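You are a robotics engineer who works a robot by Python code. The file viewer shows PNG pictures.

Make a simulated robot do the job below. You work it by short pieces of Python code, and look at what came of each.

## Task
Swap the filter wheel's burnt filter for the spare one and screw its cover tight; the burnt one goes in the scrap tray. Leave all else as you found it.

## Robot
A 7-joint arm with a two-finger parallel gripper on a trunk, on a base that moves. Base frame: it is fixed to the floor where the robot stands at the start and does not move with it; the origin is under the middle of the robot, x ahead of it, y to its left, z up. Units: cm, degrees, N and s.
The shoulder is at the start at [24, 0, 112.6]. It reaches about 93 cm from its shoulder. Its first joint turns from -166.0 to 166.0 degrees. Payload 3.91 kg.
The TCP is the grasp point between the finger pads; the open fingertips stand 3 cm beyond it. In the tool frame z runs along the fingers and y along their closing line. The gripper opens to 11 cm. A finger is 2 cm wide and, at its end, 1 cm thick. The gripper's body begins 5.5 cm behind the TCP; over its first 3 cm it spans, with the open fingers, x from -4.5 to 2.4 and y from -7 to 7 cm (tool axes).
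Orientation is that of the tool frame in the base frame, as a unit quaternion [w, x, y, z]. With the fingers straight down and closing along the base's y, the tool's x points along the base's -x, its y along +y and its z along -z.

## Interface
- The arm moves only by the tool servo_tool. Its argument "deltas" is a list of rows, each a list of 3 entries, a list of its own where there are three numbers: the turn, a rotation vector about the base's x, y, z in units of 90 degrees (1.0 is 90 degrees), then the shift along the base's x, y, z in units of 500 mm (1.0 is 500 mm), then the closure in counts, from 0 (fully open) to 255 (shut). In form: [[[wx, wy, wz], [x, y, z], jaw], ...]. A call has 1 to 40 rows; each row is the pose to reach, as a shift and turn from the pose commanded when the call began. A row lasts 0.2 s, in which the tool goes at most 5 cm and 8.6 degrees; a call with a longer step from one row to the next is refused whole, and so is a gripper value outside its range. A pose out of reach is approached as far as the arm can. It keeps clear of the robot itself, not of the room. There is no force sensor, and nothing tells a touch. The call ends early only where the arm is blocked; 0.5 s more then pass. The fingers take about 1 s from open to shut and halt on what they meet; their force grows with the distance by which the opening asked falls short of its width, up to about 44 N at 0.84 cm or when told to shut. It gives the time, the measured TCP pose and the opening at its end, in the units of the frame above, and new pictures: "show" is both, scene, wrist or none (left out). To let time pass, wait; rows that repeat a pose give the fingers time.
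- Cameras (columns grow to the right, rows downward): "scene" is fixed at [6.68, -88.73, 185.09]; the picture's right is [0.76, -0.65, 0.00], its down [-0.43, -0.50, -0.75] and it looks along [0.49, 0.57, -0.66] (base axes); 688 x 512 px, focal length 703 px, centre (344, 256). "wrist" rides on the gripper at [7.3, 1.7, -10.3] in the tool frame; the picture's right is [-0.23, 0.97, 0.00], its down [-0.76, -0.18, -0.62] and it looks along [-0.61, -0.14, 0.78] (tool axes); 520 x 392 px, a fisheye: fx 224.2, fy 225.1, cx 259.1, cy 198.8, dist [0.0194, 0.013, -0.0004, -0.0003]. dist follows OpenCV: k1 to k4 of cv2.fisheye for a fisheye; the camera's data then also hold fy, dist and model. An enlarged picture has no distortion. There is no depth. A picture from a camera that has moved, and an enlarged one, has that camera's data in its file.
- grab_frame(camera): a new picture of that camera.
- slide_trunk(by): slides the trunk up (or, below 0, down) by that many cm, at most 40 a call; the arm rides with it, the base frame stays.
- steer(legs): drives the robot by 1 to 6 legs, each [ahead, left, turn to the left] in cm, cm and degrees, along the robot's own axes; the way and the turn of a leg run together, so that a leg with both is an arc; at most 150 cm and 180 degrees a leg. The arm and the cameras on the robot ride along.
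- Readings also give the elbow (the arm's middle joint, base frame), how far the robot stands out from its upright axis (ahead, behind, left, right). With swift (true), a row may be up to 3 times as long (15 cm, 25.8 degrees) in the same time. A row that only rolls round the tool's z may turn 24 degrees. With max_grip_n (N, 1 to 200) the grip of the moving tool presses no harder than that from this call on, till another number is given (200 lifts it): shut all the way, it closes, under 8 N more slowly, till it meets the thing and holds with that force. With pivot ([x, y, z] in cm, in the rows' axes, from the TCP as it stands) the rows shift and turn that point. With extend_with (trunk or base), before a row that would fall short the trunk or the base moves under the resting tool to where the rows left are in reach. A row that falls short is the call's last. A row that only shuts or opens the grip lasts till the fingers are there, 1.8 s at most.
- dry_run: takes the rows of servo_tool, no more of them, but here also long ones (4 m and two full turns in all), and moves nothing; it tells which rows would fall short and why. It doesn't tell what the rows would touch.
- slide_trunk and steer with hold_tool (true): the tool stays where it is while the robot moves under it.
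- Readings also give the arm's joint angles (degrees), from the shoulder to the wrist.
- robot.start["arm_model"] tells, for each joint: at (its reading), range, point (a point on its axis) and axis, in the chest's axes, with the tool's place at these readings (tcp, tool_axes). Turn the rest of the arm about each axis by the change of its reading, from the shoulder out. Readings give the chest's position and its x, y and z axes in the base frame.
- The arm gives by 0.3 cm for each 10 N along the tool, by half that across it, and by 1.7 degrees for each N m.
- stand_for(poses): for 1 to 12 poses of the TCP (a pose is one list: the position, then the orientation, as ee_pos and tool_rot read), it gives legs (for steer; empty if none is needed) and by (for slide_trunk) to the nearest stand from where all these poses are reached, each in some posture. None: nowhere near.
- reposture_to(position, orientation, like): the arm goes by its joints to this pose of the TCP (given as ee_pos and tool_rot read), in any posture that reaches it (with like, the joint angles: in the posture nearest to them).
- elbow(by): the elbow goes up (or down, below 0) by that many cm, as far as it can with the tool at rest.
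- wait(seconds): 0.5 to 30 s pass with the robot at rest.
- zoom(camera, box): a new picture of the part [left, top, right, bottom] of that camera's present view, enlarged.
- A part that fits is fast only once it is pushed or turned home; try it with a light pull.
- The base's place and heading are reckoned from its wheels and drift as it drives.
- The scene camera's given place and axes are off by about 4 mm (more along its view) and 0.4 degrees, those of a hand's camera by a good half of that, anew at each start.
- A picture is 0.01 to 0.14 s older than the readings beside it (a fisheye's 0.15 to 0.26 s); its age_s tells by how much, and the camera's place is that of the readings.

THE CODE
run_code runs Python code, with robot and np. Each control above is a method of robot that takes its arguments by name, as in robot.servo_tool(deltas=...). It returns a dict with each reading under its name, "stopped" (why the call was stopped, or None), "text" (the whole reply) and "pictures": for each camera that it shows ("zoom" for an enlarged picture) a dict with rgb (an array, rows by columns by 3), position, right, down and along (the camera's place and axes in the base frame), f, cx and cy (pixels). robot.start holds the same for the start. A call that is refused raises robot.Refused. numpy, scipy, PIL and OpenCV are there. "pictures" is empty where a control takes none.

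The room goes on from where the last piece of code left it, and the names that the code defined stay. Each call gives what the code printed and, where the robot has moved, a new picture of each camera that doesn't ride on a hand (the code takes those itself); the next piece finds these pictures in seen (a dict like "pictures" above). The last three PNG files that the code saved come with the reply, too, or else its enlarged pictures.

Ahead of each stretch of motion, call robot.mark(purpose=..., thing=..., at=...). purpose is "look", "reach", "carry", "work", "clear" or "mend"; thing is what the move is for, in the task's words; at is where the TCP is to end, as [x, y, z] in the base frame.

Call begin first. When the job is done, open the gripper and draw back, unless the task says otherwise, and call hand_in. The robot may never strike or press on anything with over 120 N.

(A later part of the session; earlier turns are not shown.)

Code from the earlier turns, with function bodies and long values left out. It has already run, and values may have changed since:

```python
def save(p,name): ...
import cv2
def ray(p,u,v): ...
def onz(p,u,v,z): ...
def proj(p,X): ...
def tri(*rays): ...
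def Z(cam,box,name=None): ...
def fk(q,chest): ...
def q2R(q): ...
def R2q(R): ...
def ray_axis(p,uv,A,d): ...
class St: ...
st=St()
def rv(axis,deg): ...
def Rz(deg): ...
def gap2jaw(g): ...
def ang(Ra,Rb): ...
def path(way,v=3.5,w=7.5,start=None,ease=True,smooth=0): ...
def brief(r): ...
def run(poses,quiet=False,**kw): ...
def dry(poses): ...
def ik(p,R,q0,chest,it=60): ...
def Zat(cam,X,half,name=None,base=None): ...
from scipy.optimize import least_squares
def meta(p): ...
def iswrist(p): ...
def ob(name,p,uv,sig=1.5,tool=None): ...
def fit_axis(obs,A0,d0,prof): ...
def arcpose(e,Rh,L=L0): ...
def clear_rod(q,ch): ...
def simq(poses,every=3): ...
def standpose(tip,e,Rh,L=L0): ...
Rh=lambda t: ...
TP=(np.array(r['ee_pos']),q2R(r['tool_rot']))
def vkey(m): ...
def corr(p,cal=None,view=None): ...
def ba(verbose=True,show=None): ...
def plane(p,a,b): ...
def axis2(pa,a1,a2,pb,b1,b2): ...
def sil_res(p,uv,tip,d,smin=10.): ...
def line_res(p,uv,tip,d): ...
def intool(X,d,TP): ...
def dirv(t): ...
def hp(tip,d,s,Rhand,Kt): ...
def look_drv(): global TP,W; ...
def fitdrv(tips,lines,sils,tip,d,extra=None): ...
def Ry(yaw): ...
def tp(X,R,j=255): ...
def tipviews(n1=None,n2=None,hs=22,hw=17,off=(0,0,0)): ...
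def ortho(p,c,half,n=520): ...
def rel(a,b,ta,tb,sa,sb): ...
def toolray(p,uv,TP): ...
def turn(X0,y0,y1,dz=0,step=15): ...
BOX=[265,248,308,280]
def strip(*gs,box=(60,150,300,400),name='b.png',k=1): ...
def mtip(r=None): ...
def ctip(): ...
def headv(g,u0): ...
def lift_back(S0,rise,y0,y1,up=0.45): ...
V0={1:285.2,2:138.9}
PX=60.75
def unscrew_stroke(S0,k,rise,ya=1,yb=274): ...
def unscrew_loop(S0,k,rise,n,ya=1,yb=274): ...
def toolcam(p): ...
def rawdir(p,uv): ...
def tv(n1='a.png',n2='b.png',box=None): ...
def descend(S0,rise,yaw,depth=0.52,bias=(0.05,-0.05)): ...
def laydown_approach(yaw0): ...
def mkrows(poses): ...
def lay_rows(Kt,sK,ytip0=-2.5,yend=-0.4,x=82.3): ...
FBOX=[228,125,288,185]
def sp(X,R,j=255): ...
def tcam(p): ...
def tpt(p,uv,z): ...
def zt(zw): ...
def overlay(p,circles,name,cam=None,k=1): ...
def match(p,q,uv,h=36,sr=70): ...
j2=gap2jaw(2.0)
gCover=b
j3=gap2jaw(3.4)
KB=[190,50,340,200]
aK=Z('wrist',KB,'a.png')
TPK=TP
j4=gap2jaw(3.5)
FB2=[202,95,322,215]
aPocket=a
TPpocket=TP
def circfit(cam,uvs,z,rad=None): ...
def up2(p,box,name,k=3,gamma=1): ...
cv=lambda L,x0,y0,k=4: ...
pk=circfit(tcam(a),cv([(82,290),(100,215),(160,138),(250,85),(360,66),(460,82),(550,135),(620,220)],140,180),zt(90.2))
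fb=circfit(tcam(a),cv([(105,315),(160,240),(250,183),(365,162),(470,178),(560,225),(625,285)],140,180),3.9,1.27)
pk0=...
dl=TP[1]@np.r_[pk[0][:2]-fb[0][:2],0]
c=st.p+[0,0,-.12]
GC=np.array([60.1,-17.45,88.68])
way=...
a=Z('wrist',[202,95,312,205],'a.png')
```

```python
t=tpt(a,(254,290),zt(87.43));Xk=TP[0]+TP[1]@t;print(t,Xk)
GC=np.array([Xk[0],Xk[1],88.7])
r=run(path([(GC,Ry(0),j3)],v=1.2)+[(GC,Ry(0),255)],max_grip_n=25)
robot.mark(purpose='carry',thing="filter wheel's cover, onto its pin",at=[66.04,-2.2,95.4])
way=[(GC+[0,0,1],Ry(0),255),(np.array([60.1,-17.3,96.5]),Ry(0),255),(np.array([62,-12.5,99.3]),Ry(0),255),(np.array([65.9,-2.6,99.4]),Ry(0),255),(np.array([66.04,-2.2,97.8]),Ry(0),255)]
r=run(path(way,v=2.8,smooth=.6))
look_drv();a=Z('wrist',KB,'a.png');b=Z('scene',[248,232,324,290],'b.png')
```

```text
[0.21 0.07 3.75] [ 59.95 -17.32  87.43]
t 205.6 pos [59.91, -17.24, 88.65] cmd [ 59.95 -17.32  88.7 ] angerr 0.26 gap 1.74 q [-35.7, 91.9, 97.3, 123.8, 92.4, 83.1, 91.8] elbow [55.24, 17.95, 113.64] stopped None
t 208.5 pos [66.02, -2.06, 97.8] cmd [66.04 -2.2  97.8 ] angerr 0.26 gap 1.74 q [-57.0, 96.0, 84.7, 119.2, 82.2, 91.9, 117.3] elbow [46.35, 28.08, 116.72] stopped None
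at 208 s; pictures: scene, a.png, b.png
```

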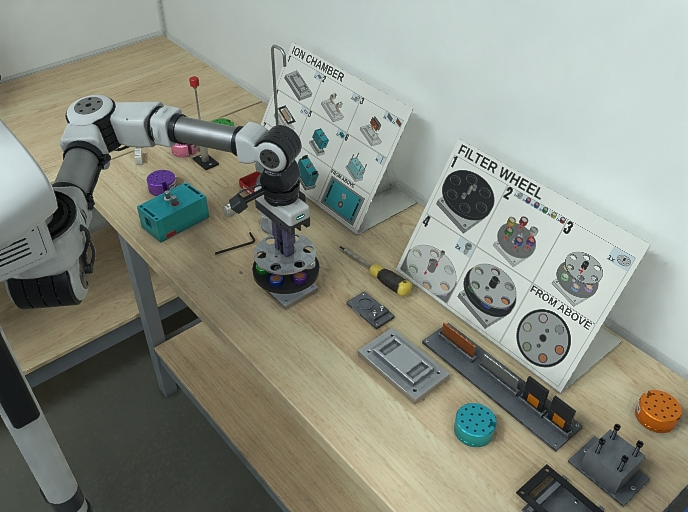

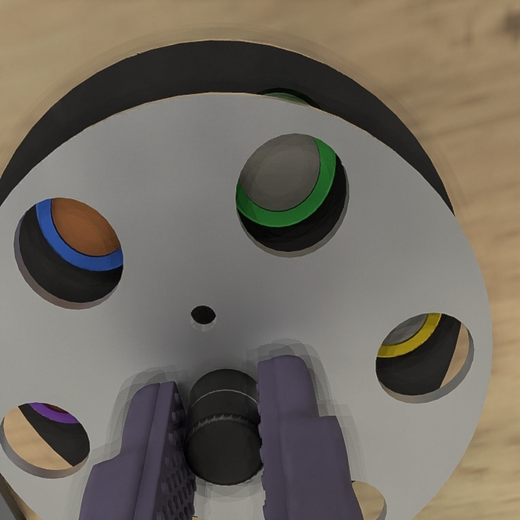

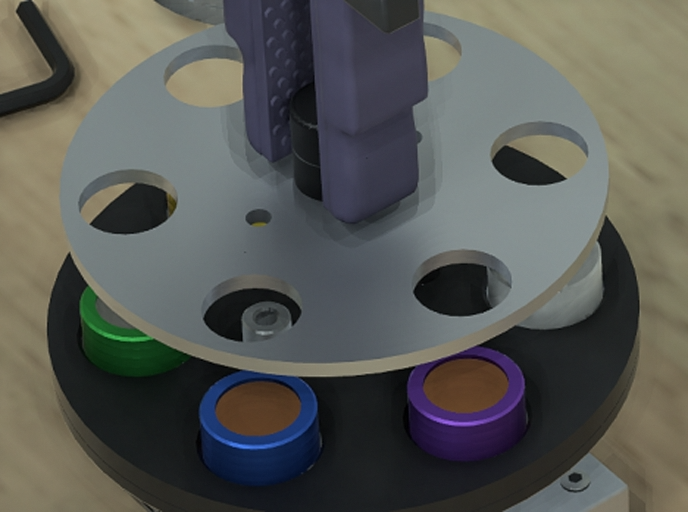

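```python
def rim(p,c=(240,330),angs=range(-150,-30,6)):
    im=p['rgb'].astype(np.float32);R_=im[...,0]-im[...,2];out=[]
    for t in angs:
        d=np.array([np.cos(np.radians(t)),np.sin(np.radians(t))]);rs=np.arange(330,180,-.5)
        X=np.array(c)+rs[:,None]*d;ok=(X[:,0]>1)&(X[:,0]<518)&(X[:,1]>1)
        X=X[ok];v=cv2.remap(im.mean(2),X[:,0].astype(np.float32)[None],X[:,1].astype(np.float32)[None],cv2.INTER_LINEAR)[0]
        if v[0]<85: continue
        k=np.argmax(v<68)
        if v[k]<68: out.append(tuple(X[k]))
    return out
def coverfit(p,uvs,z):
    X=np.array([tpt(p,uv,z)[:2] for uv in uvs])
    M=np.array([[4.62*np.cos(np.radians(t)),4.62*np.sin(np.radians(t))] for t in (-30,30,90)]+[[2.1,0]])
    def f(x):
        c,s_=np.cos(x[2]),np.sin(x[2]);return ((M@np.array([[c,s_],[-s_,c]]))*x[3]+x[:2]-X).ravel()
    s=least_squares(f,[0,0,0,1]);return s.x[:2],np.degrees(s.x[2]),s.x[3],np.abs(s.fun).max()
zK=TPK[0][2]
print('ref cover',coverfit(aK,[(66,248),(290,188),(424,351),(201.5,312)],3.4))
print('now cover',coverfit(a,[(69,253.5),(292,195),(425,358),(203.5,317.5)],3.36))
for zz in (90.2,):
    print('ref disc',circfit(tcam(aK),rim(aK),zK-zz),circfit(tcam(aK),rim(aK),zK-zz,6.75));print('now disc',circfit(tcam(a),rim(a),zt(zz)),circfit(tcam(a),rim(a),zt(zz),6.75))
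print(TPK[0],TP[0])
cb=corr(b)
for z in (94.3,94.4,94.5): print(z,np.mean([onz(cb,*uv,z) for uv in [(128,201),(538,153)]],0),np.mean([onz(cb,*uv,z) for uv in [(128,201),(538,153)]],0),onz(cb,258,218,z))
cg=corr(gCover);print('seated',np.mean([onz(cg,*uv,92) for uv in [(305,421),(577,275)]],0),onz(cg,305,421,92))
```

```text
ref cover (array([0.08, 0.01]), np.float64(-0.52662416717484), np.float64(1.0007604833075552), np.float64(0.02670305466099432))
now cover (array([-0.04,  0.01]), np.float64(-0.18069831435468414), np.float64(1.0012096822931176), np.float64(0.022624120346632637))
ref disc (array([-0.16, -0.1 ,  6.91]), 0.0069841506486207905) (array([ 0.01, -0.05]), 0.03441048568842664)
now disc (array([-0.11, -0.17,  6.82]), 0.005638935550491553) (array([-0.04, -0.15]), 0.01892804600918918)
[66.04 -2.25 95.43] [66.02 -2.06 97.8 ]
94.3 [66.03 -2.15 94.3 ] [66.03 -2.15 94.3 ] [63.91 -2.18 94.3 ]
94.4 [65.96 -2.24 94.4 ] [65.96 -2.24 94.4 ] [63.85 -2.27 94.4 ]
94.5 [65.9  -2.34 94.5 ] [65.9  -2.34 94.5 ] [63.78 -2.37 94.5 ]
seated [65.89 -2.4  92.  ] [63.78 -2.4  92.  ]
at 208 s; pictures: none, as the robot has not moved
```

```python
c=st.p+np.array([-0.08,-0.10,0]);Rc=Ry(0.3)
r=run([(c+[0,0,-h],Rc,255) for h in (.3,.65,.95,1.25,1.5)])
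look_drv();a=Z('wrist',KB,'a.png');b=Z('scene',[248,232,324,290],'b.png')
```

```text
t 209.7 pos [65.82, -2.34, 96.32] cmd [65.96 -2.3  96.3 ] angerr 0.39 gap 1.74 q [-56.9, 95.0, 86.4, 119.7, 83.8, 90.9, 116.9] elbow [46.44, 27.99, 116.13] stopped None
at 210 s; pictures: scene, a.png, b.png
```

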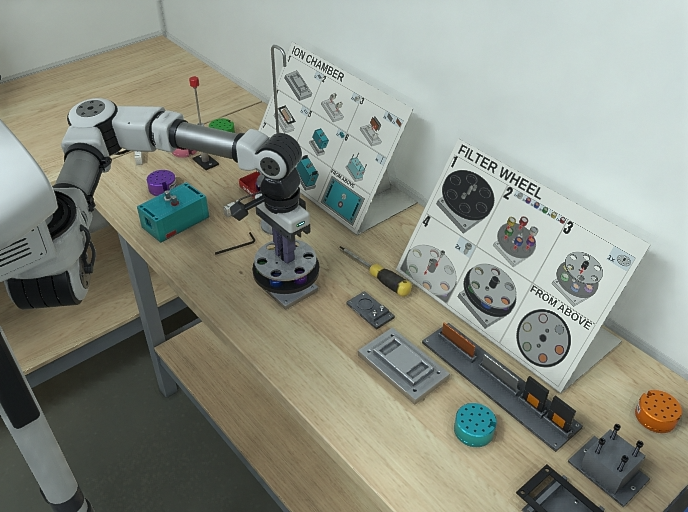

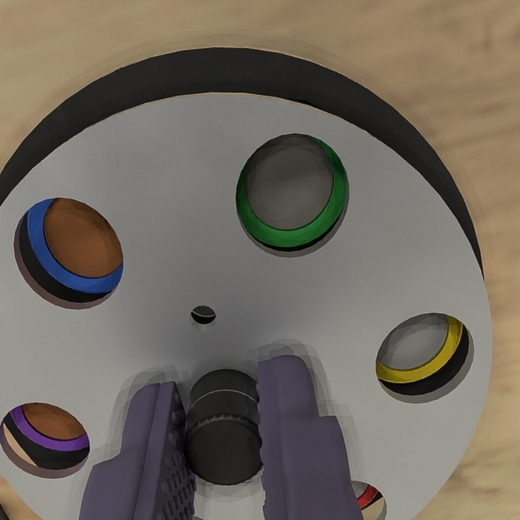

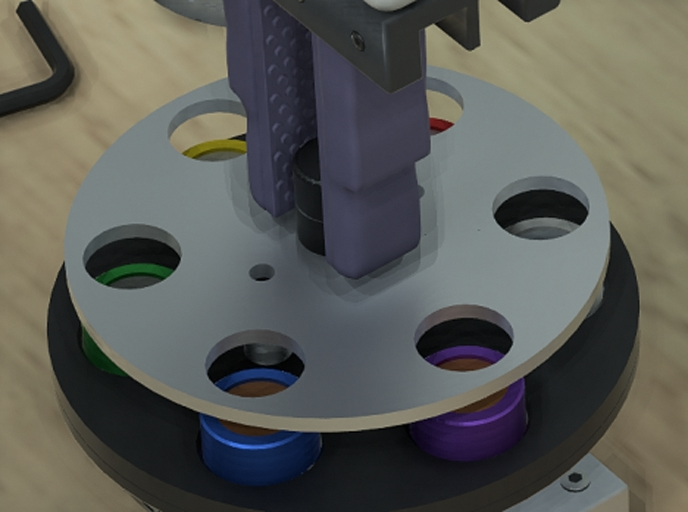

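```python
c=st.p+np.array([0.04,0.02,0])
r=run([(c+[0,0,-h],Rc,255) for h in (.3,.6,.85,1.02)])
look_drv();a=Z('wrist',KB,'a.png');b=Z('scene',[258,240,301,272],'b.png')
```

```text
t 210.7 pos [65.86, -2.43, 95.33] cmd [66.   -2.28 95.28] angerr 0.39 gap 1.74 q [-56.8, 94.4, 87.5, 119.8, 85.0, 90.2, 116.8] elbow [46.65, 27.94, 115.48] stopped None
at 211 s; pictures: scene, a.png, b.png
```

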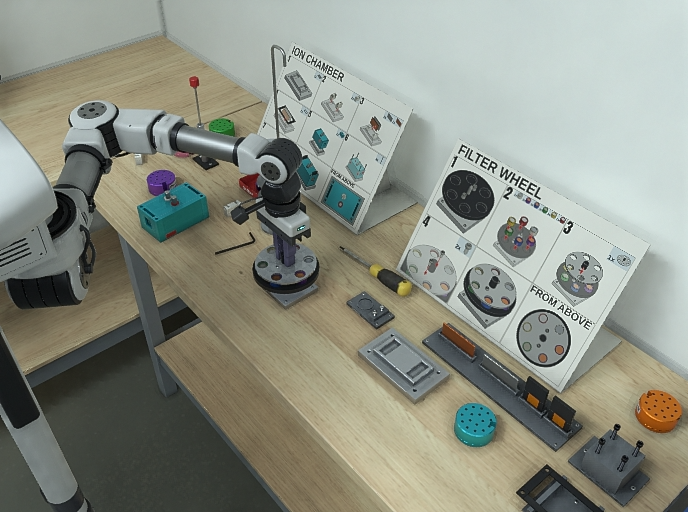

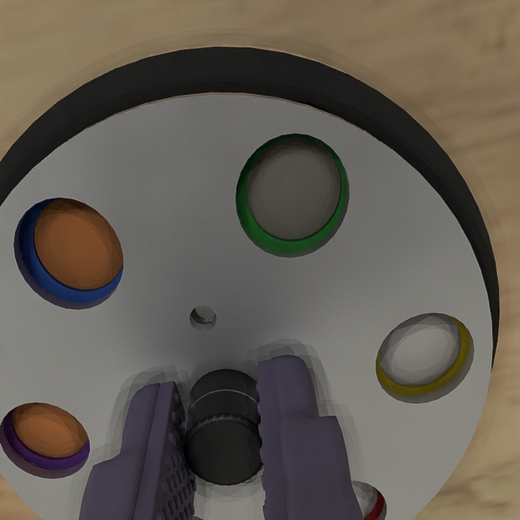

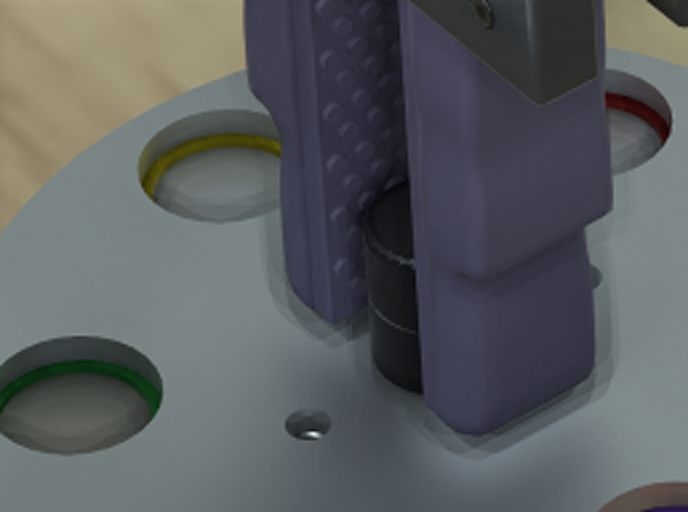

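```python
c=st.p+np.array([0.0,0.08,0.03])
r=run([(c,Ry(0),255),(c,Ry(0),255)],quiet=True)
robot.mark(purpose='clear',thing="filter wheel's cover",at=(c+[0,0,3.5]).tolist())
r=run([(c,Ry(0),gap2jaw(3.0))],quiet=True)
GP=np.array([73.3,-20.65,89.98])
robot.mark(purpose='reach',thing='near cover screw, in the holder',at=GP.tolist())
way=[(c+[0,0,3.4],Ry(0),gap2jaw(3.0)),(np.array([69,-10,98.7]),Ry(0),gap2jaw(2.4)),(np.array([73,-19.7,95]),Ry(0),j2),(GP+[0,0,1.8],Ry(0),j2)]
r=run(path(way,v=3.0,smooth=.7))
look_drv();a=Z('wrist',[222,105,292,175],'a.png');b=Z('scene',[258,240,301,272],'b.png')
```

```text
t 214.7 pos [73.34, -20.7, 91.69] cmd [ 73.3  -20.65  91.78] angerr 0.11 gap 1.94 q [-25.0, 92.8, 93.1, 95.8, 87.5, 86.7, 109.2] elbow [58.04, 12.27, 114.18] stopped None
at 215 s; pictures: scene, a.png, b.png
```

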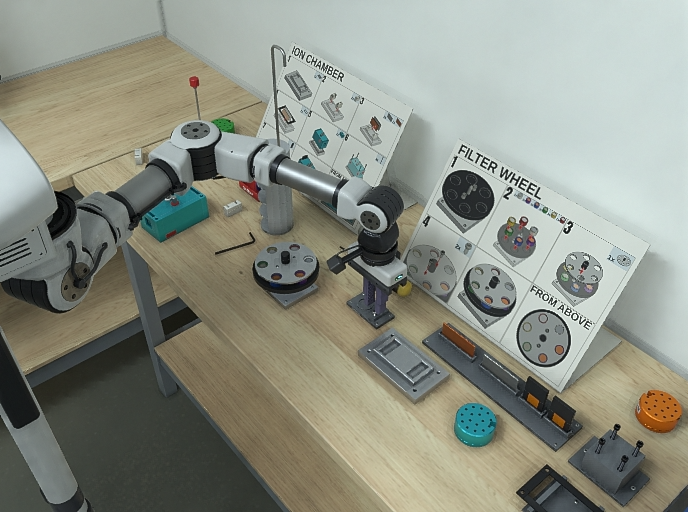

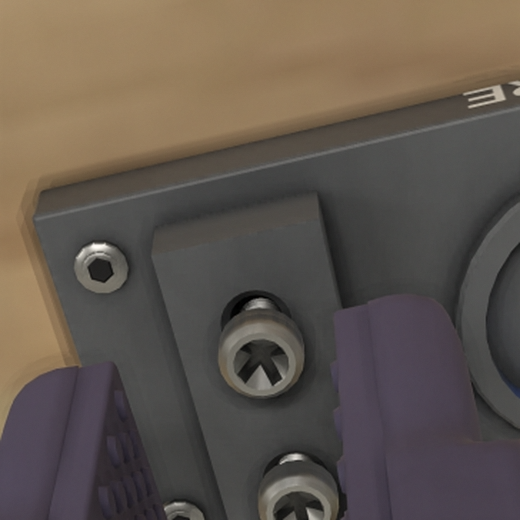

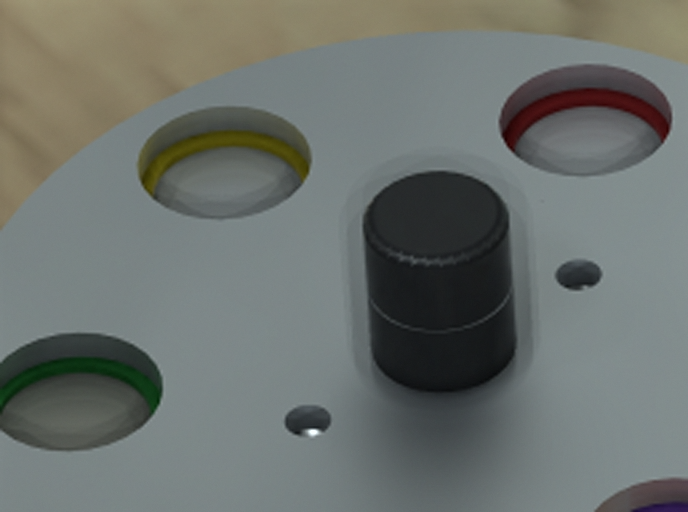

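```python
t=tpt(a,(261,364),zt(87.45));Xs=TP[0]+TP[1]@t;print(t,Xs)
GP=np.array([Xs[0]-.2,Xs[1]-.03,89.93])
r=run(path([(GP,Ry(0),j2)],v=.9)+[(GP,Ry(0),255)],max_grip_n=10)
robot.mark(purpose='carry',thing='near cover screw, into its hole',at=[63.7,-2.3,95.25])
r=run([(GP+[0,0,h],Ry(0),255) for h in (.25,.7,1.5,2.6)])
look_drv();a=Z('wrist',FBOX,'a.png');b=Z('scene',[352,285,395,317],'b.png')
```

```text
[-0.05  0.12  4.24] [ 73.39 -20.57  87.45]
t 217.0 pos [73.02, -20.56, 89.85] cmd [ 73.19 -20.6   89.93] angerr 0.11 gap 0.8 q [-25.2, 91.6, 94.6, 96.1, 88.9, 85.3, 109.1] elbow [57.88, 12.12, 113.27] stopped None
t 218.3 pos [73.23, -20.54, 92.65] cmd [ 73.19 -20.6   92.53] angerr 0.11 gap 0.8 q [-25.3, 93.6, 92.6, 96.3, 86.8, 87.1, 109.1] elbow [58.08, 12.42, 114.91] stopped None
at 218 s; pictures: scene, a.png, b.png
```

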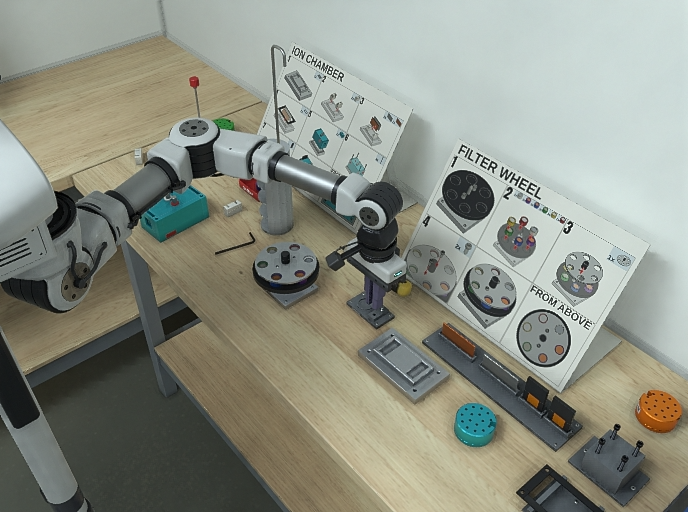

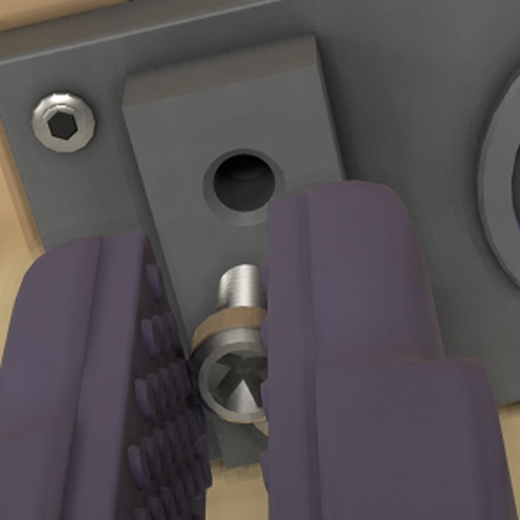

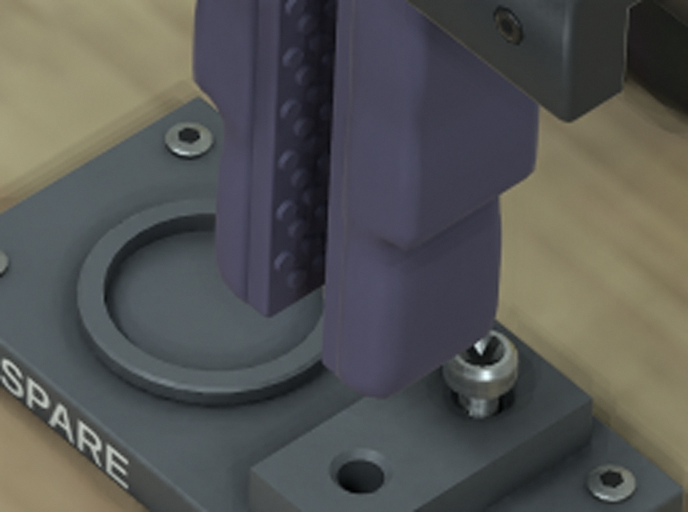

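```python
hd=tpt(a,(244,380),2.43);tipS=tpt(a,(245,289),3.84);print(hd,tipS)
SC=tipS.copy()
CH1=np.array([63.85,-2.3,92.0])
way=[(np.array([72,-18,96.5]),Ry(0),255),(np.array([67,-9,99.2]),Ry(0),255),(np.array([63.7,-2.9,99.2]),Ry(0),255),sp(CH1+[0,0,1.8],Ry(0)),sp(CH1+[0,0,.5],Ry(0))]
r=run(path(way,v=2.8,smooth=.6))
look_drv();a=Z('wrist',FBOX,'a.png');up2(a,(180,190,310,330),'b.png',4,.8)
```

```text
[-0.25  0.02  2.43] [-0.21  0.02  3.84]
t 221.1 pos [63.75, -2.31, 96.44] cmd [63.64 -2.32 96.34] angerr 0.11 gap 0.8 q [-58.9, 94.7, 86.1, 124.1, 84.0, 90.7, 114.6] elbow [45.69, 28.83, 116.15] stopped None
at 221 s; pictures: scene, a.png, b.png
```

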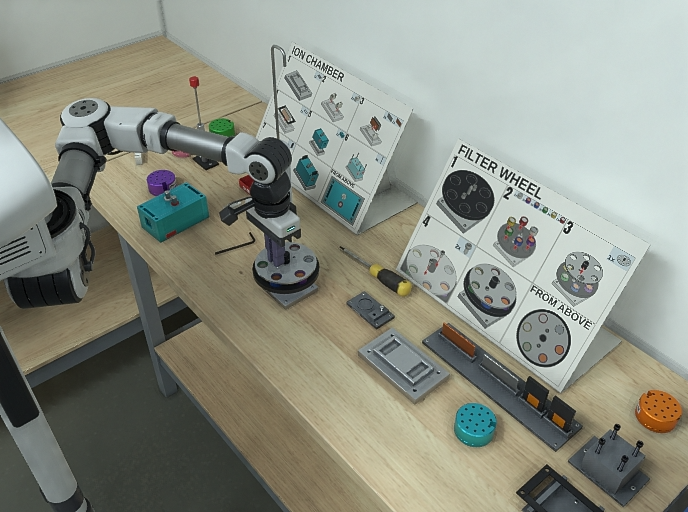

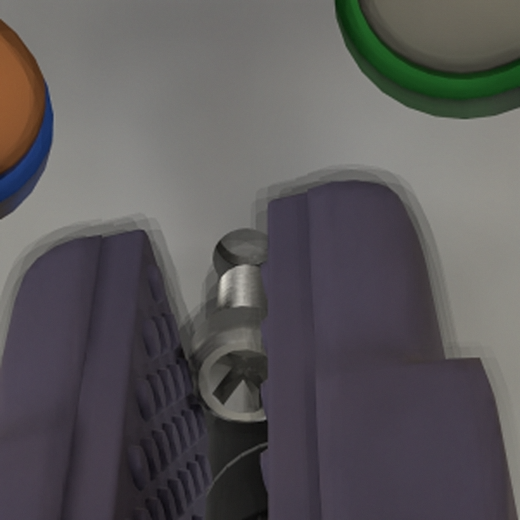

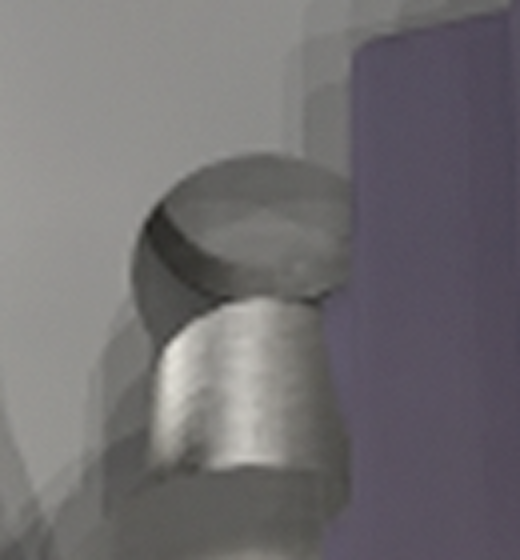

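```python
hole=tpt(a,(246,259),zt(92.0));print(hole,SC)
dl=TP[1]@(hole-SC);print(dl)
c=st.p+np.array([dl[0],dl[1],-.42])
r=run([(c+[0,0,.2],Ry(0),255),(c,Ry(0),255)])
look_drv();a=Z('wrist',FBOX,'a.png');up2(a,(180,190,310,330),'b.png',4,.8)
```

```text
[-0.24  0.02  4.44] [-0.21  0.02  3.84]
[ 0.03 -0.   -0.6 ]
t 222.0 pos [63.71, -2.33, 95.87] cmd [63.67 -2.32 95.92] angerr 0.11 gap 0.8 q [-59.0, 94.4, 86.6, 124.1, 84.5, 90.4, 114.6] elbow [45.74, 28.8, 116.03] stopped None
at 222 s; pictures: scene, a.png, b.png
```

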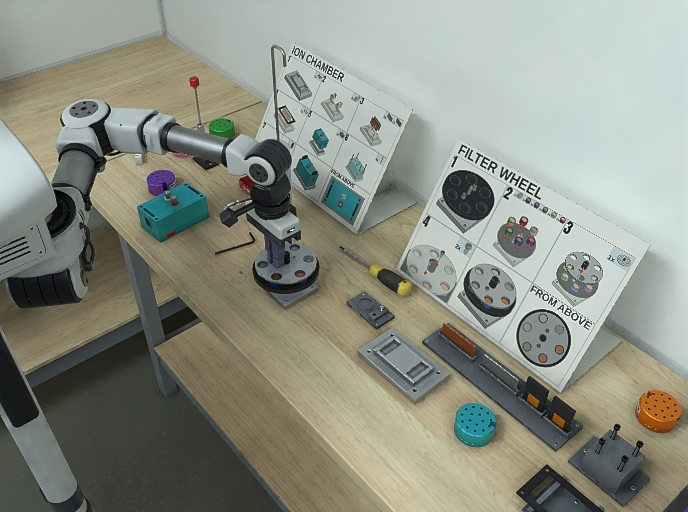

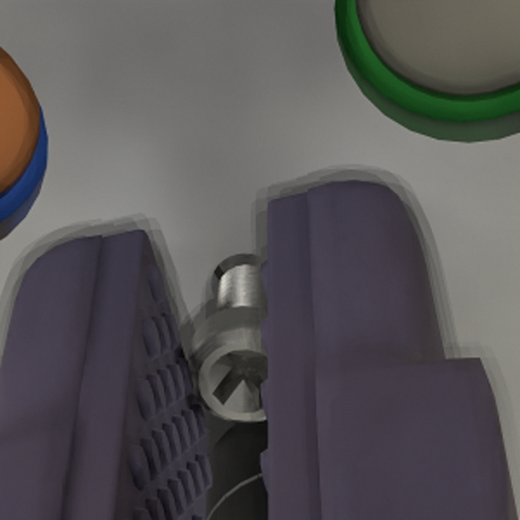

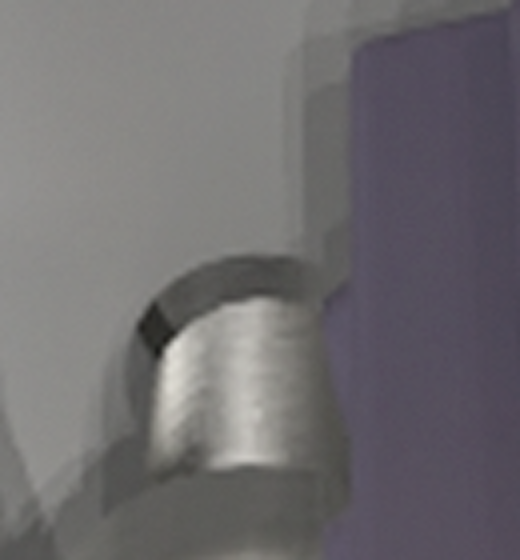

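```python
c=st.p.copy()
r=run([(c+[0,0,-h],Ry(0),255) for h in (.15,.33,.52,.7)])
look_drv();a=Z('wrist',FBOX,'a.png');up2(a,(180,210,310,400),'b.png',3,.8)
```

```text
t 223.0 pos [63.73, -2.29, 95.35] cmd [63.67 -2.32 95.22] angerr 0.11 gap 0.81 q [-59.0, 94.0, 87.5, 124.3, 85.3, 90.0, 114.5] elbow [45.62, 29.18, 115.33] stopped None
at 223 s; pictures: scene, a.png, b.png
```

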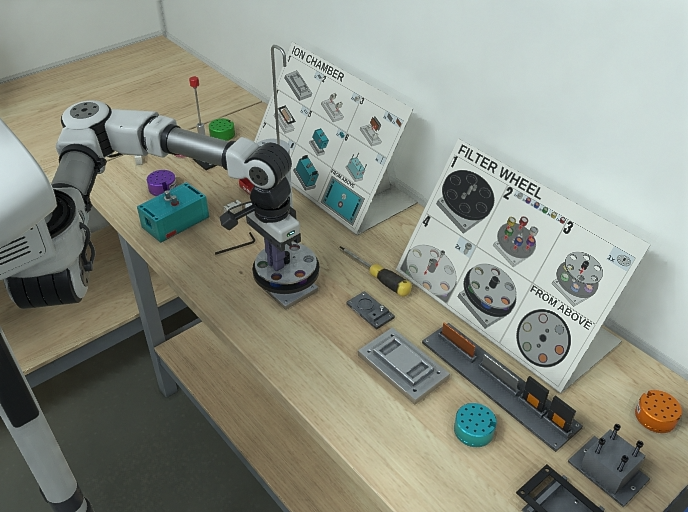

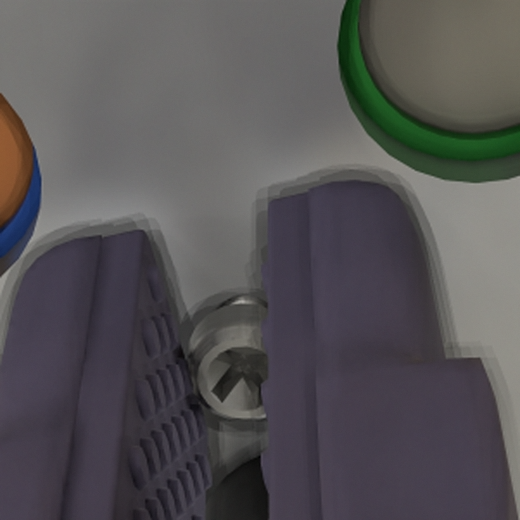

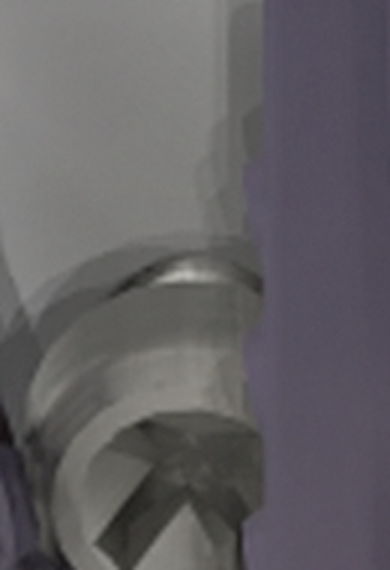

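```python
c=st.p.copy()
robot.mark(purpose='clear',thing='near cover screw',at=(c+[0,0,3.5]).tolist())
r=run([(c,Ry(0),j2)],quiet=True)
GP=np.array([75.45,-20.6,89.95])
robot.mark(purpose='reach',thing='far cover screw, in the holder',at=GP.tolist())
way=[(c+[0,0,3.4],Ry(0),j2),(np.array([68.5,-10,98.7]),Ry(0),j2),(np.array([75,-19.7,95]),Ry(0),j2),(GP+[0,0,1.8],Ry(0),j2)]
r=run(path(way,v=3.0,smooth=.7))
look_drv();a=Z('wrist',[222,105,292,175],'a.png');b=Z('scene',BOX,'b.png');print((V0[1]-headv(b,192)[0])/PX,headv(b,192))
```

```text
t 226.6 pos [75.6, -20.66, 91.74] cmd [ 75.45 -20.6   91.75] angerr 0.23 gap 2.03 q [-23.5, 92.3, 93.2, 91.0, 87.7, 86.9, 112.6] elbow [58.3, 11.2, 114.13] stopped None
0.34069522192448726 (np.float64(264.5027652680874), np.int64(150), 0.8512840867042542)
at 227 s; pictures: scene, a.png, b.png
```

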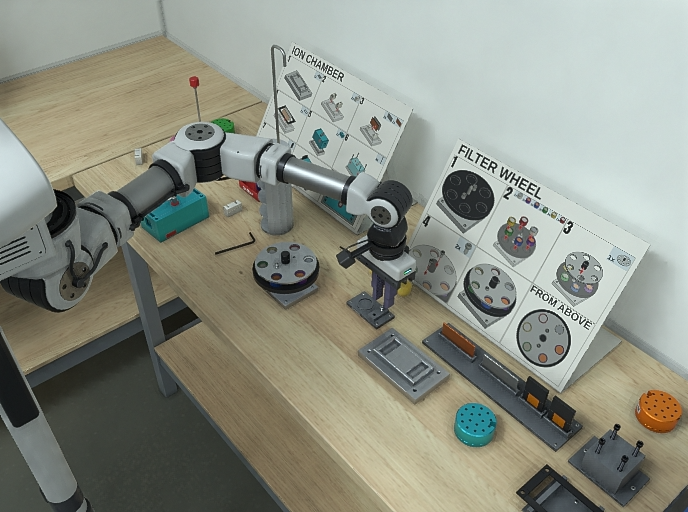

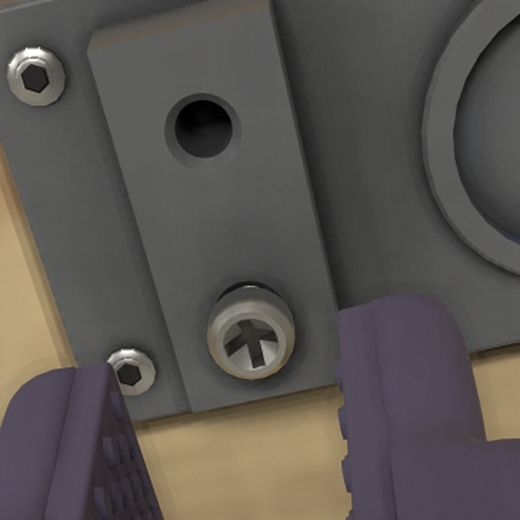

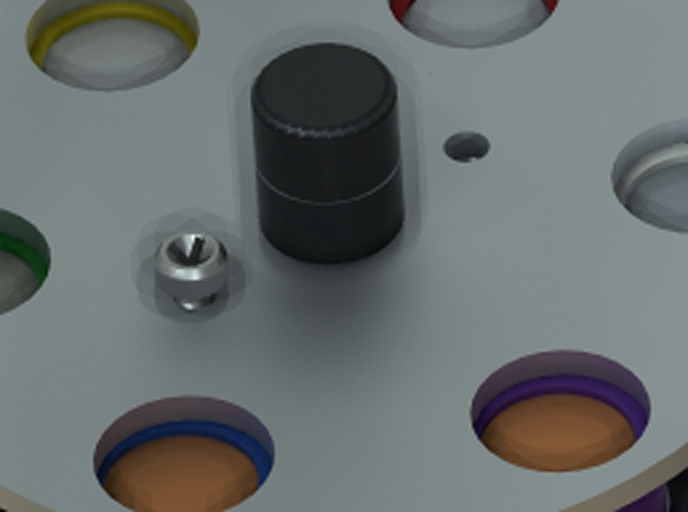

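```python
t=tpt(a,(252,346),zt(87.45));Xs=TP[0]+TP[1]@t;print(t,Xs)
GP=np.array([Xs[0]+.15,Xs[1]-.03,89.93])
r=run(path([(GP,Ry(0),j2)],v=.9)+[(GP,Ry(0),255)],max_grip_n=10)
robot.mark(purpose='carry',thing='far cover screw, into its hole',at=[68.2,-2.3,95.25])
r=run([(GP+[0,0,h],Ry(0),255) for h in (.25,.7,1.5,2.6)])
look_drv();a=Z('wrist',FBOX,'a.png')
```

```text
[0.14 0.07 4.29] [ 75.46 -20.57  87.45]
t 228.8 pos [75.66, -20.68, 90.07] cmd [ 75.61 -20.6   89.93] angerr 0.11 gap 0.84 q [-23.3, 91.1, 94.5, 90.5, 89.0, 85.6, 112.8] elbow [58.69, 10.96, 113.36] stopped None
t 230.0 pos [75.68, -20.59, 92.63] cmd [ 75.61 -20.6   92.53] angerr 0.11 gap 0.84 q [-23.5, 93.1, 92.7, 90.7, 87.1, 87.4, 112.8] elbow [58.38, 11.05, 114.68] stopped None
at 230 s; pictures: scene, a.png
```

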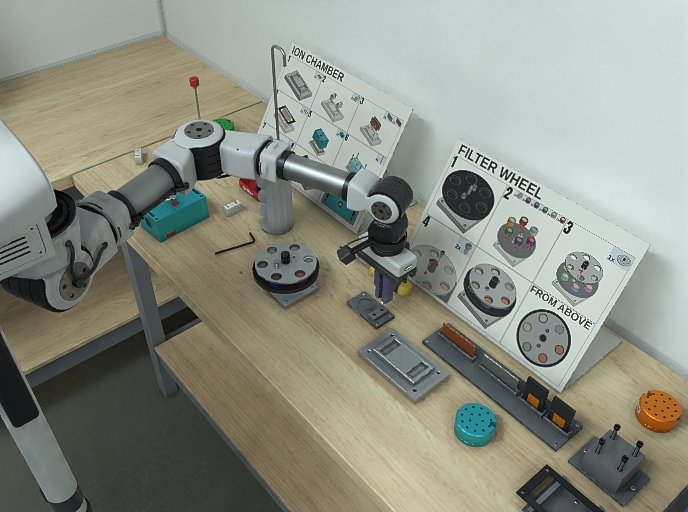

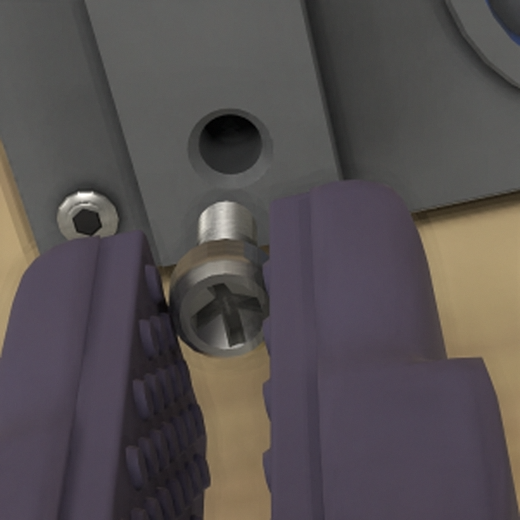

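```python
hd=tpt(a,(225,316),2.56);tipS=tpt(a,(228,227),3.97);print(hd,tipS)
SC=tipS.copy()
CH2=np.array([68.04,-2.28,92.0]);R2=Ry(-14)
way=[(np.array([74.5,-18,96.5]),Ry(-2),255),(np.array([71,-9,99.2]),Ry(-8),255),(np.array([68.5,-2.9,99.3]),R2,255),sp(CH2+[0,0,1.9],R2),sp(CH2+[0,0,.5],R2)]
r=run(path(way,v=2.8,smooth=.6))
look_drv();a=Z('wrist',FBOX,'a.png');up2(a,(170,140,300,280),'b.png',4,.8)
```

```text
[ 0.27 -0.01  2.56] [0.32 0.   3.97]
t 232.6 pos [68.49, -2.29, 96.37] cmd [68.35 -2.36 96.47] angerr 0.29 gap 0.84 q [-54.6, 94.8, 86.6, 114.8, 84.3, 91.3, 133.6] elbow [47.47, 27.17, 115.83] stopped None
at 233 s; pictures: scene, a.png, b.png
```

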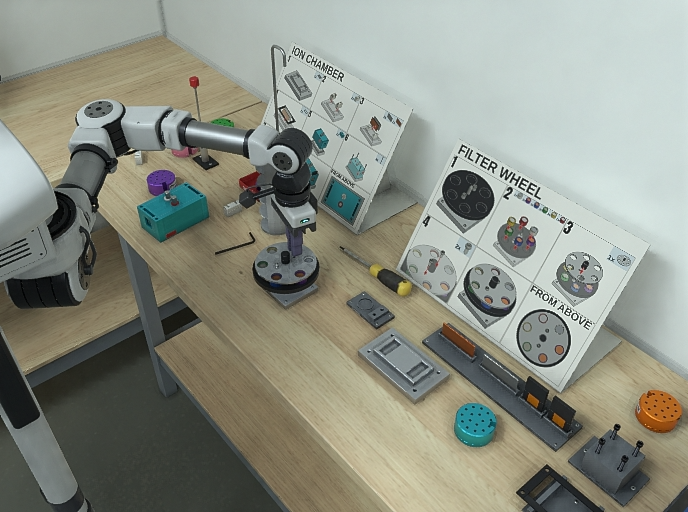

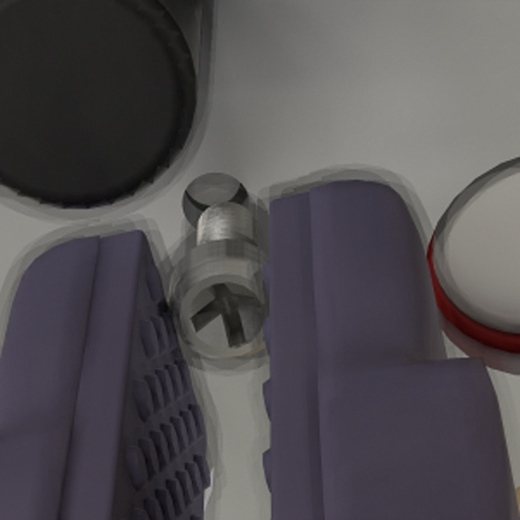

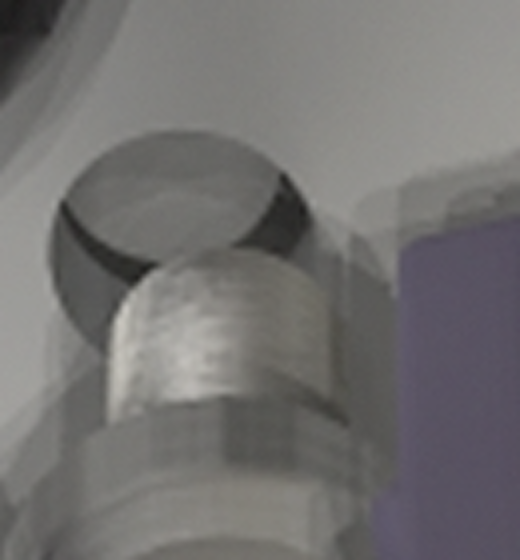

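```python
SC=tpt(a,(226,228),3.97)
hole=tpt(a,(215.5,203.5),zt(92.0));print(hole,SC)
dl=TP[1]@(hole-SC);print(dl)
c=st.p+np.array([dl[0],dl[1],-.38])
r=run([(c+[0,0,.2],R2,255),(c,R2,255)])
look_drv();a=Z('wrist',FBOX,'a.png');up2(a,(170,140,300,280),'b.png',4,.8)
```

```text
[ 0.36 -0.1   4.37] [ 0.31 -0.01  3.97]
[-0.07 -0.07 -0.4 ]
t 233.2 pos [68.22, -2.61, 96.13] cmd [68.28 -2.43 96.09] angerr 0.34 gap 0.84 q [-54.5, 94.7, 86.8, 115.1, 84.6, 91.2, 133.1] elbow [47.75, 27.14, 115.5] stopped None
at 233 s; pictures: scene, a.png, b.png
```

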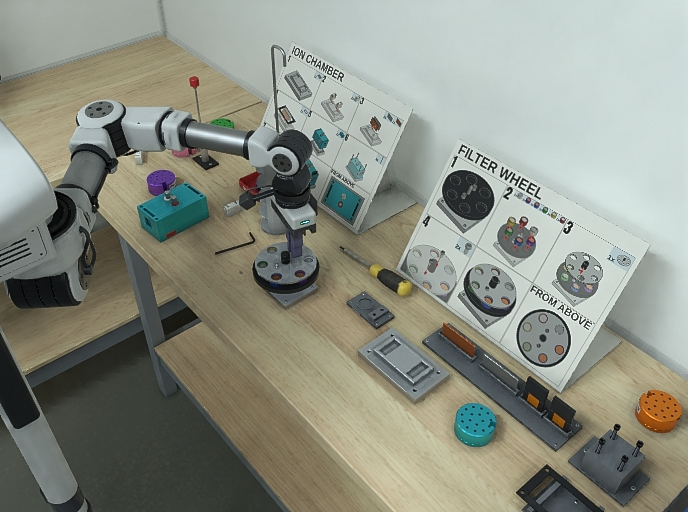

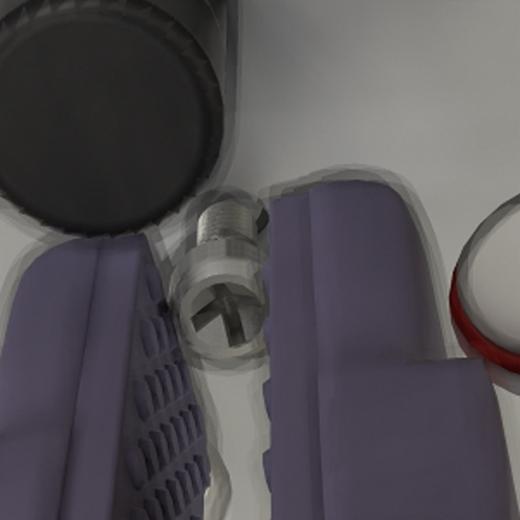

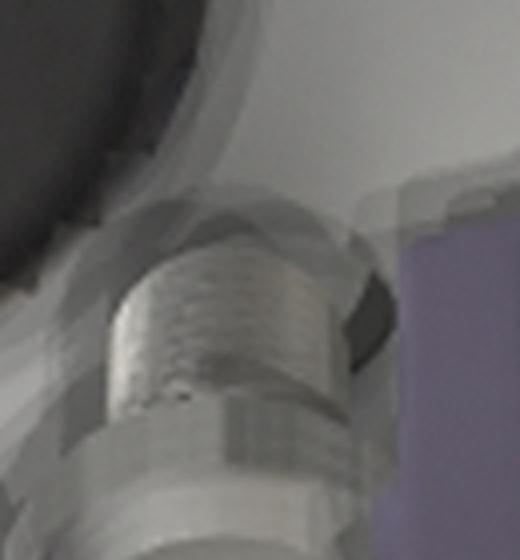

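```python
hole=tpt(a,(236,231.5),zt(92.0));print(hole,SC)
dl=TP[1]@(hole-SC);print(dl)
c=st.p+np.array([dl[0]*.8,dl[1]*.9+.01,-.06])
r=run([(c,R2,255)])
look_drv();a=Z('wrist',FBOX,'a.png');up2(a,(170,140,300,280),'b.png',4,.8)
```

```text
[0.19 0.04 4.13] [ 0.31 -0.01  3.97]
[ 0.14  0.02 -0.16]
t 233.7 pos [68.35, -2.51, 96.01] cmd [68.39 -2.4  96.03] angerr 0.37 gap 0.85 q [-54.4, 94.7, 86.9, 114.9, 84.6, 91.1, 133.3] elbow [47.86, 27.24, 115.85] stopped None
at 234 s; pictures: scene, a.png, b.png
```

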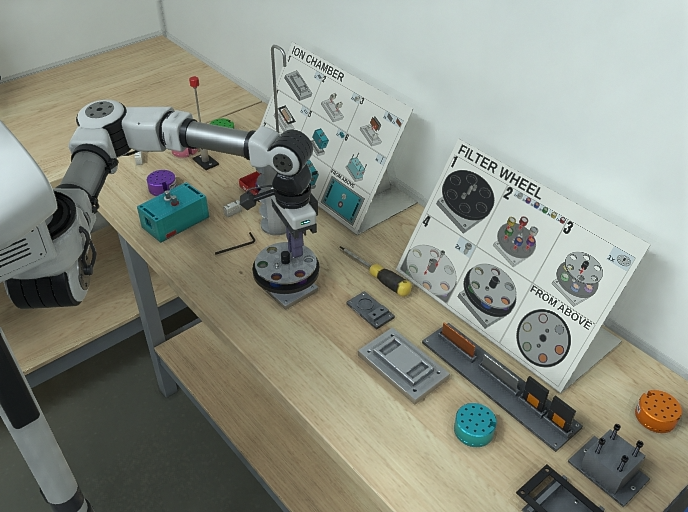

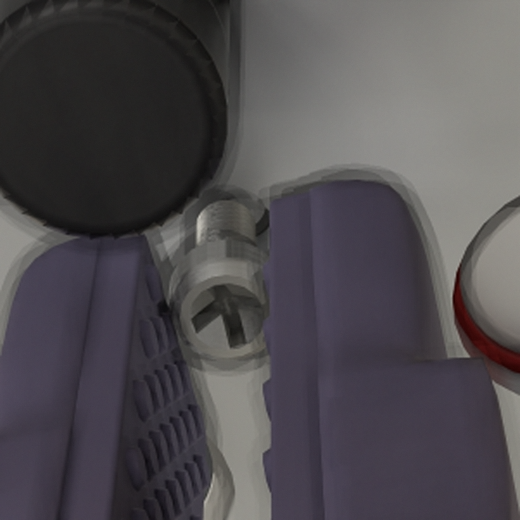

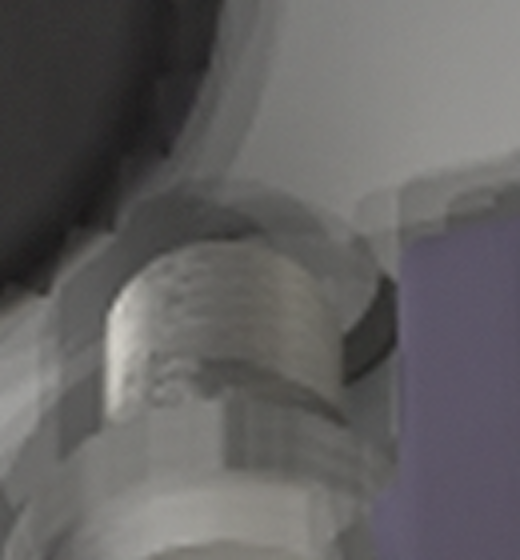

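```python
robot.mark(purpose='mend',thing='far cover screw, recentre it over its hole',at=(st.p+[0.04,0.05,.15]).tolist())
c=st.p+np.array([0.04,0.06,.17])
r=run([(c,R2,255)])
look_drv();a=Z('wrist',FBOX,'a.png');up2(a,(170,140,300,280),'b.png',4,.8)
```

```text
t 234.1 pos [68.53, -2.47, 96.11] cmd [68.43 -2.34 96.2 ] angerr 0.39 gap 0.84 q [-54.4, 94.7, 86.8, 114.8, 84.5, 91.2, 133.5] elbow [47.86, 27.24, 115.85] stopped None
at 234 s; pictures: scene, a.png, b.png
```

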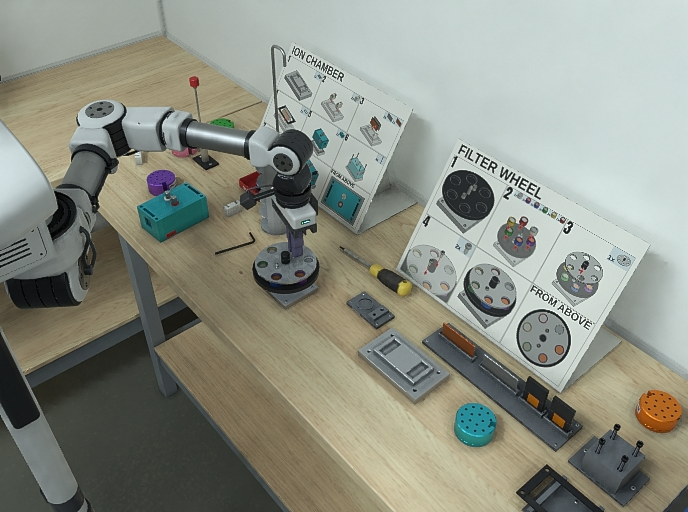

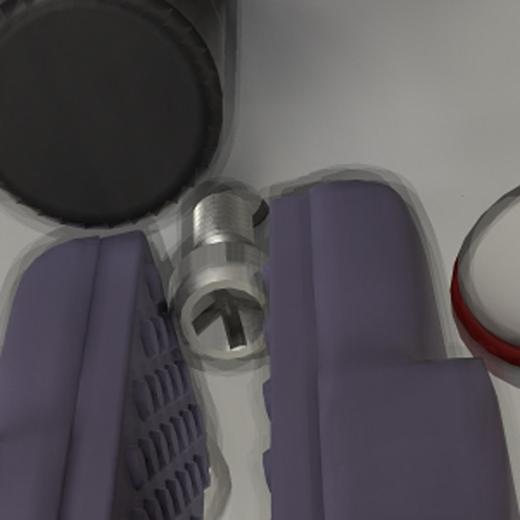

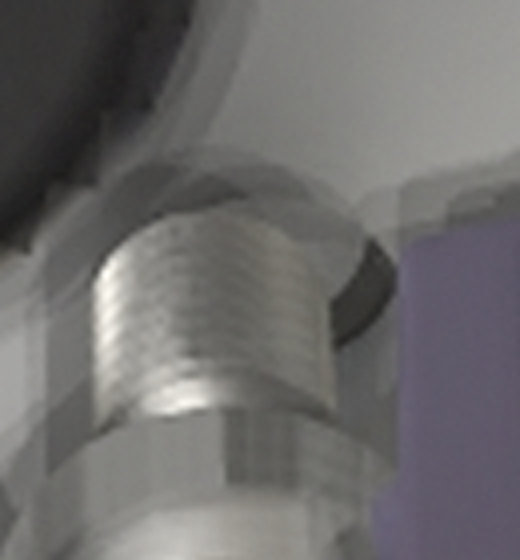

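```python
c=st.p+np.array([0,0,.3])
r=run([(c,R2,255),(c+[0.06,0.04,0],R2,255)])
look_drv();a=Z('wrist',FBOX,'a.png');up2(a,(170,140,300,280),'b.png',4,.8);b=Z('scene',[275,240,318,272],'c.png')
```

```text
t 234.6 pos [68.49, -2.33, 96.47] cmd [68.49 -2.3  96.5 ] angerr 0.36 gap 0.84 q [-54.5, 94.9, 86.5, 114.7, 84.2, 91.3, 133.5] elbow [47.83, 27.04, 115.86] stopped None
at 235 s; pictures: scene, a.png, b.png, c.png
```

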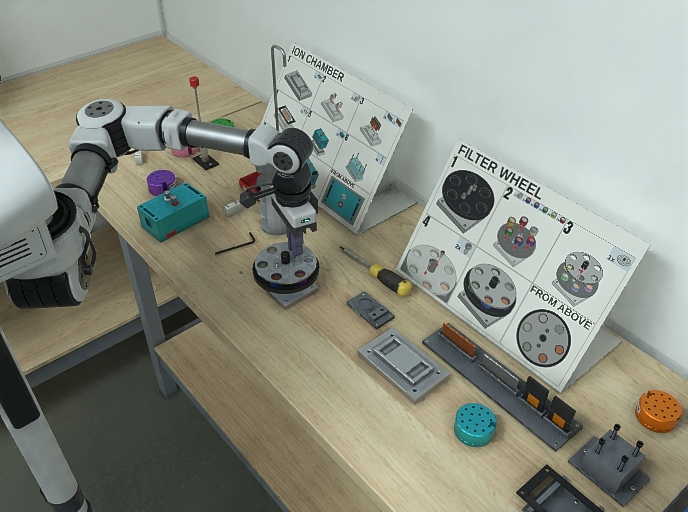

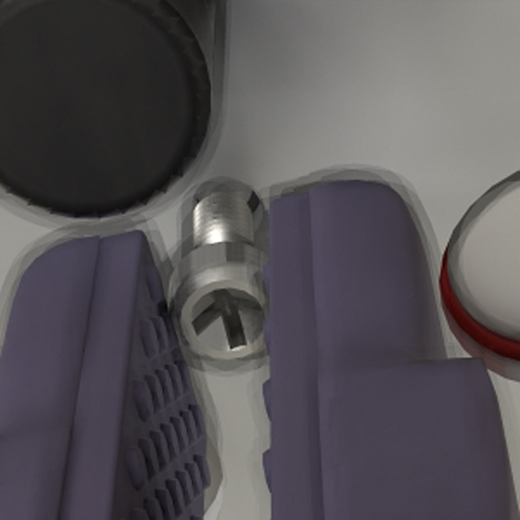

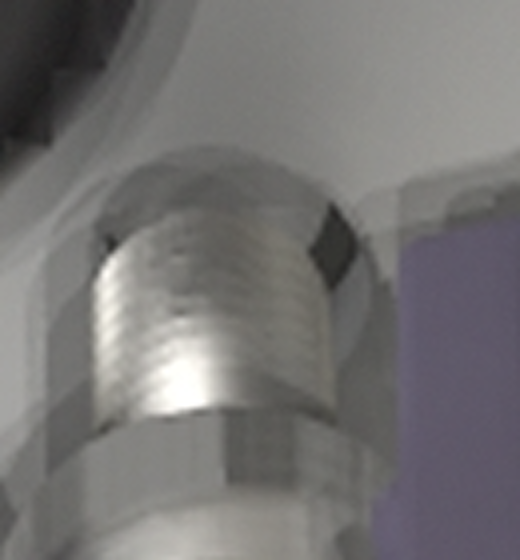

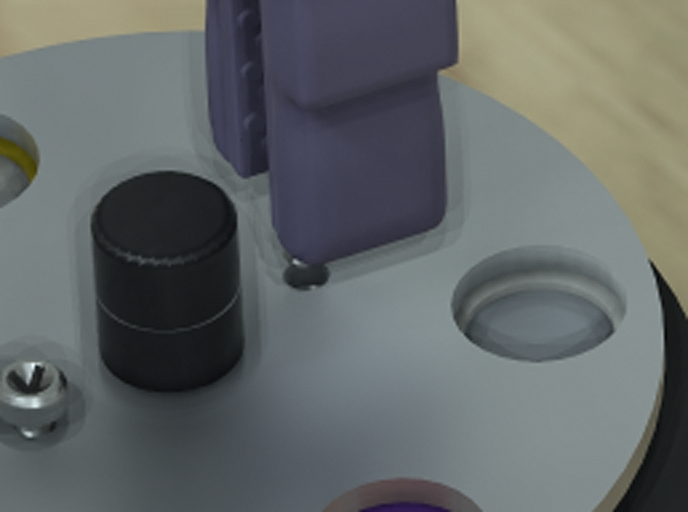

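```python
robot.mark(purpose='carry',thing='far cover screw, into its hole',at=[68.4,-2.3,95.35])
c=st.p+np.array([0.07,0.0,-.24])
r=run([(c,R2,255)])
look_drv();a=Z('wrist',FBOX,'a.png');up2(a,(170,140,300,280),'b.png',4,.8);b=Z('scene',[275,240,318,272]);up2(b,(250,220,370,320),'c.png',5,.8)
```

```text
t 235.1 pos [68.6, -2.28, 96.13] cmd [68.56 -2.3  96.26] angerr 0.36 gap 0.84 q [-54.5, 94.8, 86.8, 114.6, 84.4, 91.2, 133.6] elbow [48.01, 27.01, 115.8] stopped None
at 235 s; pictures: scene, a.png, b.png, c.png
```

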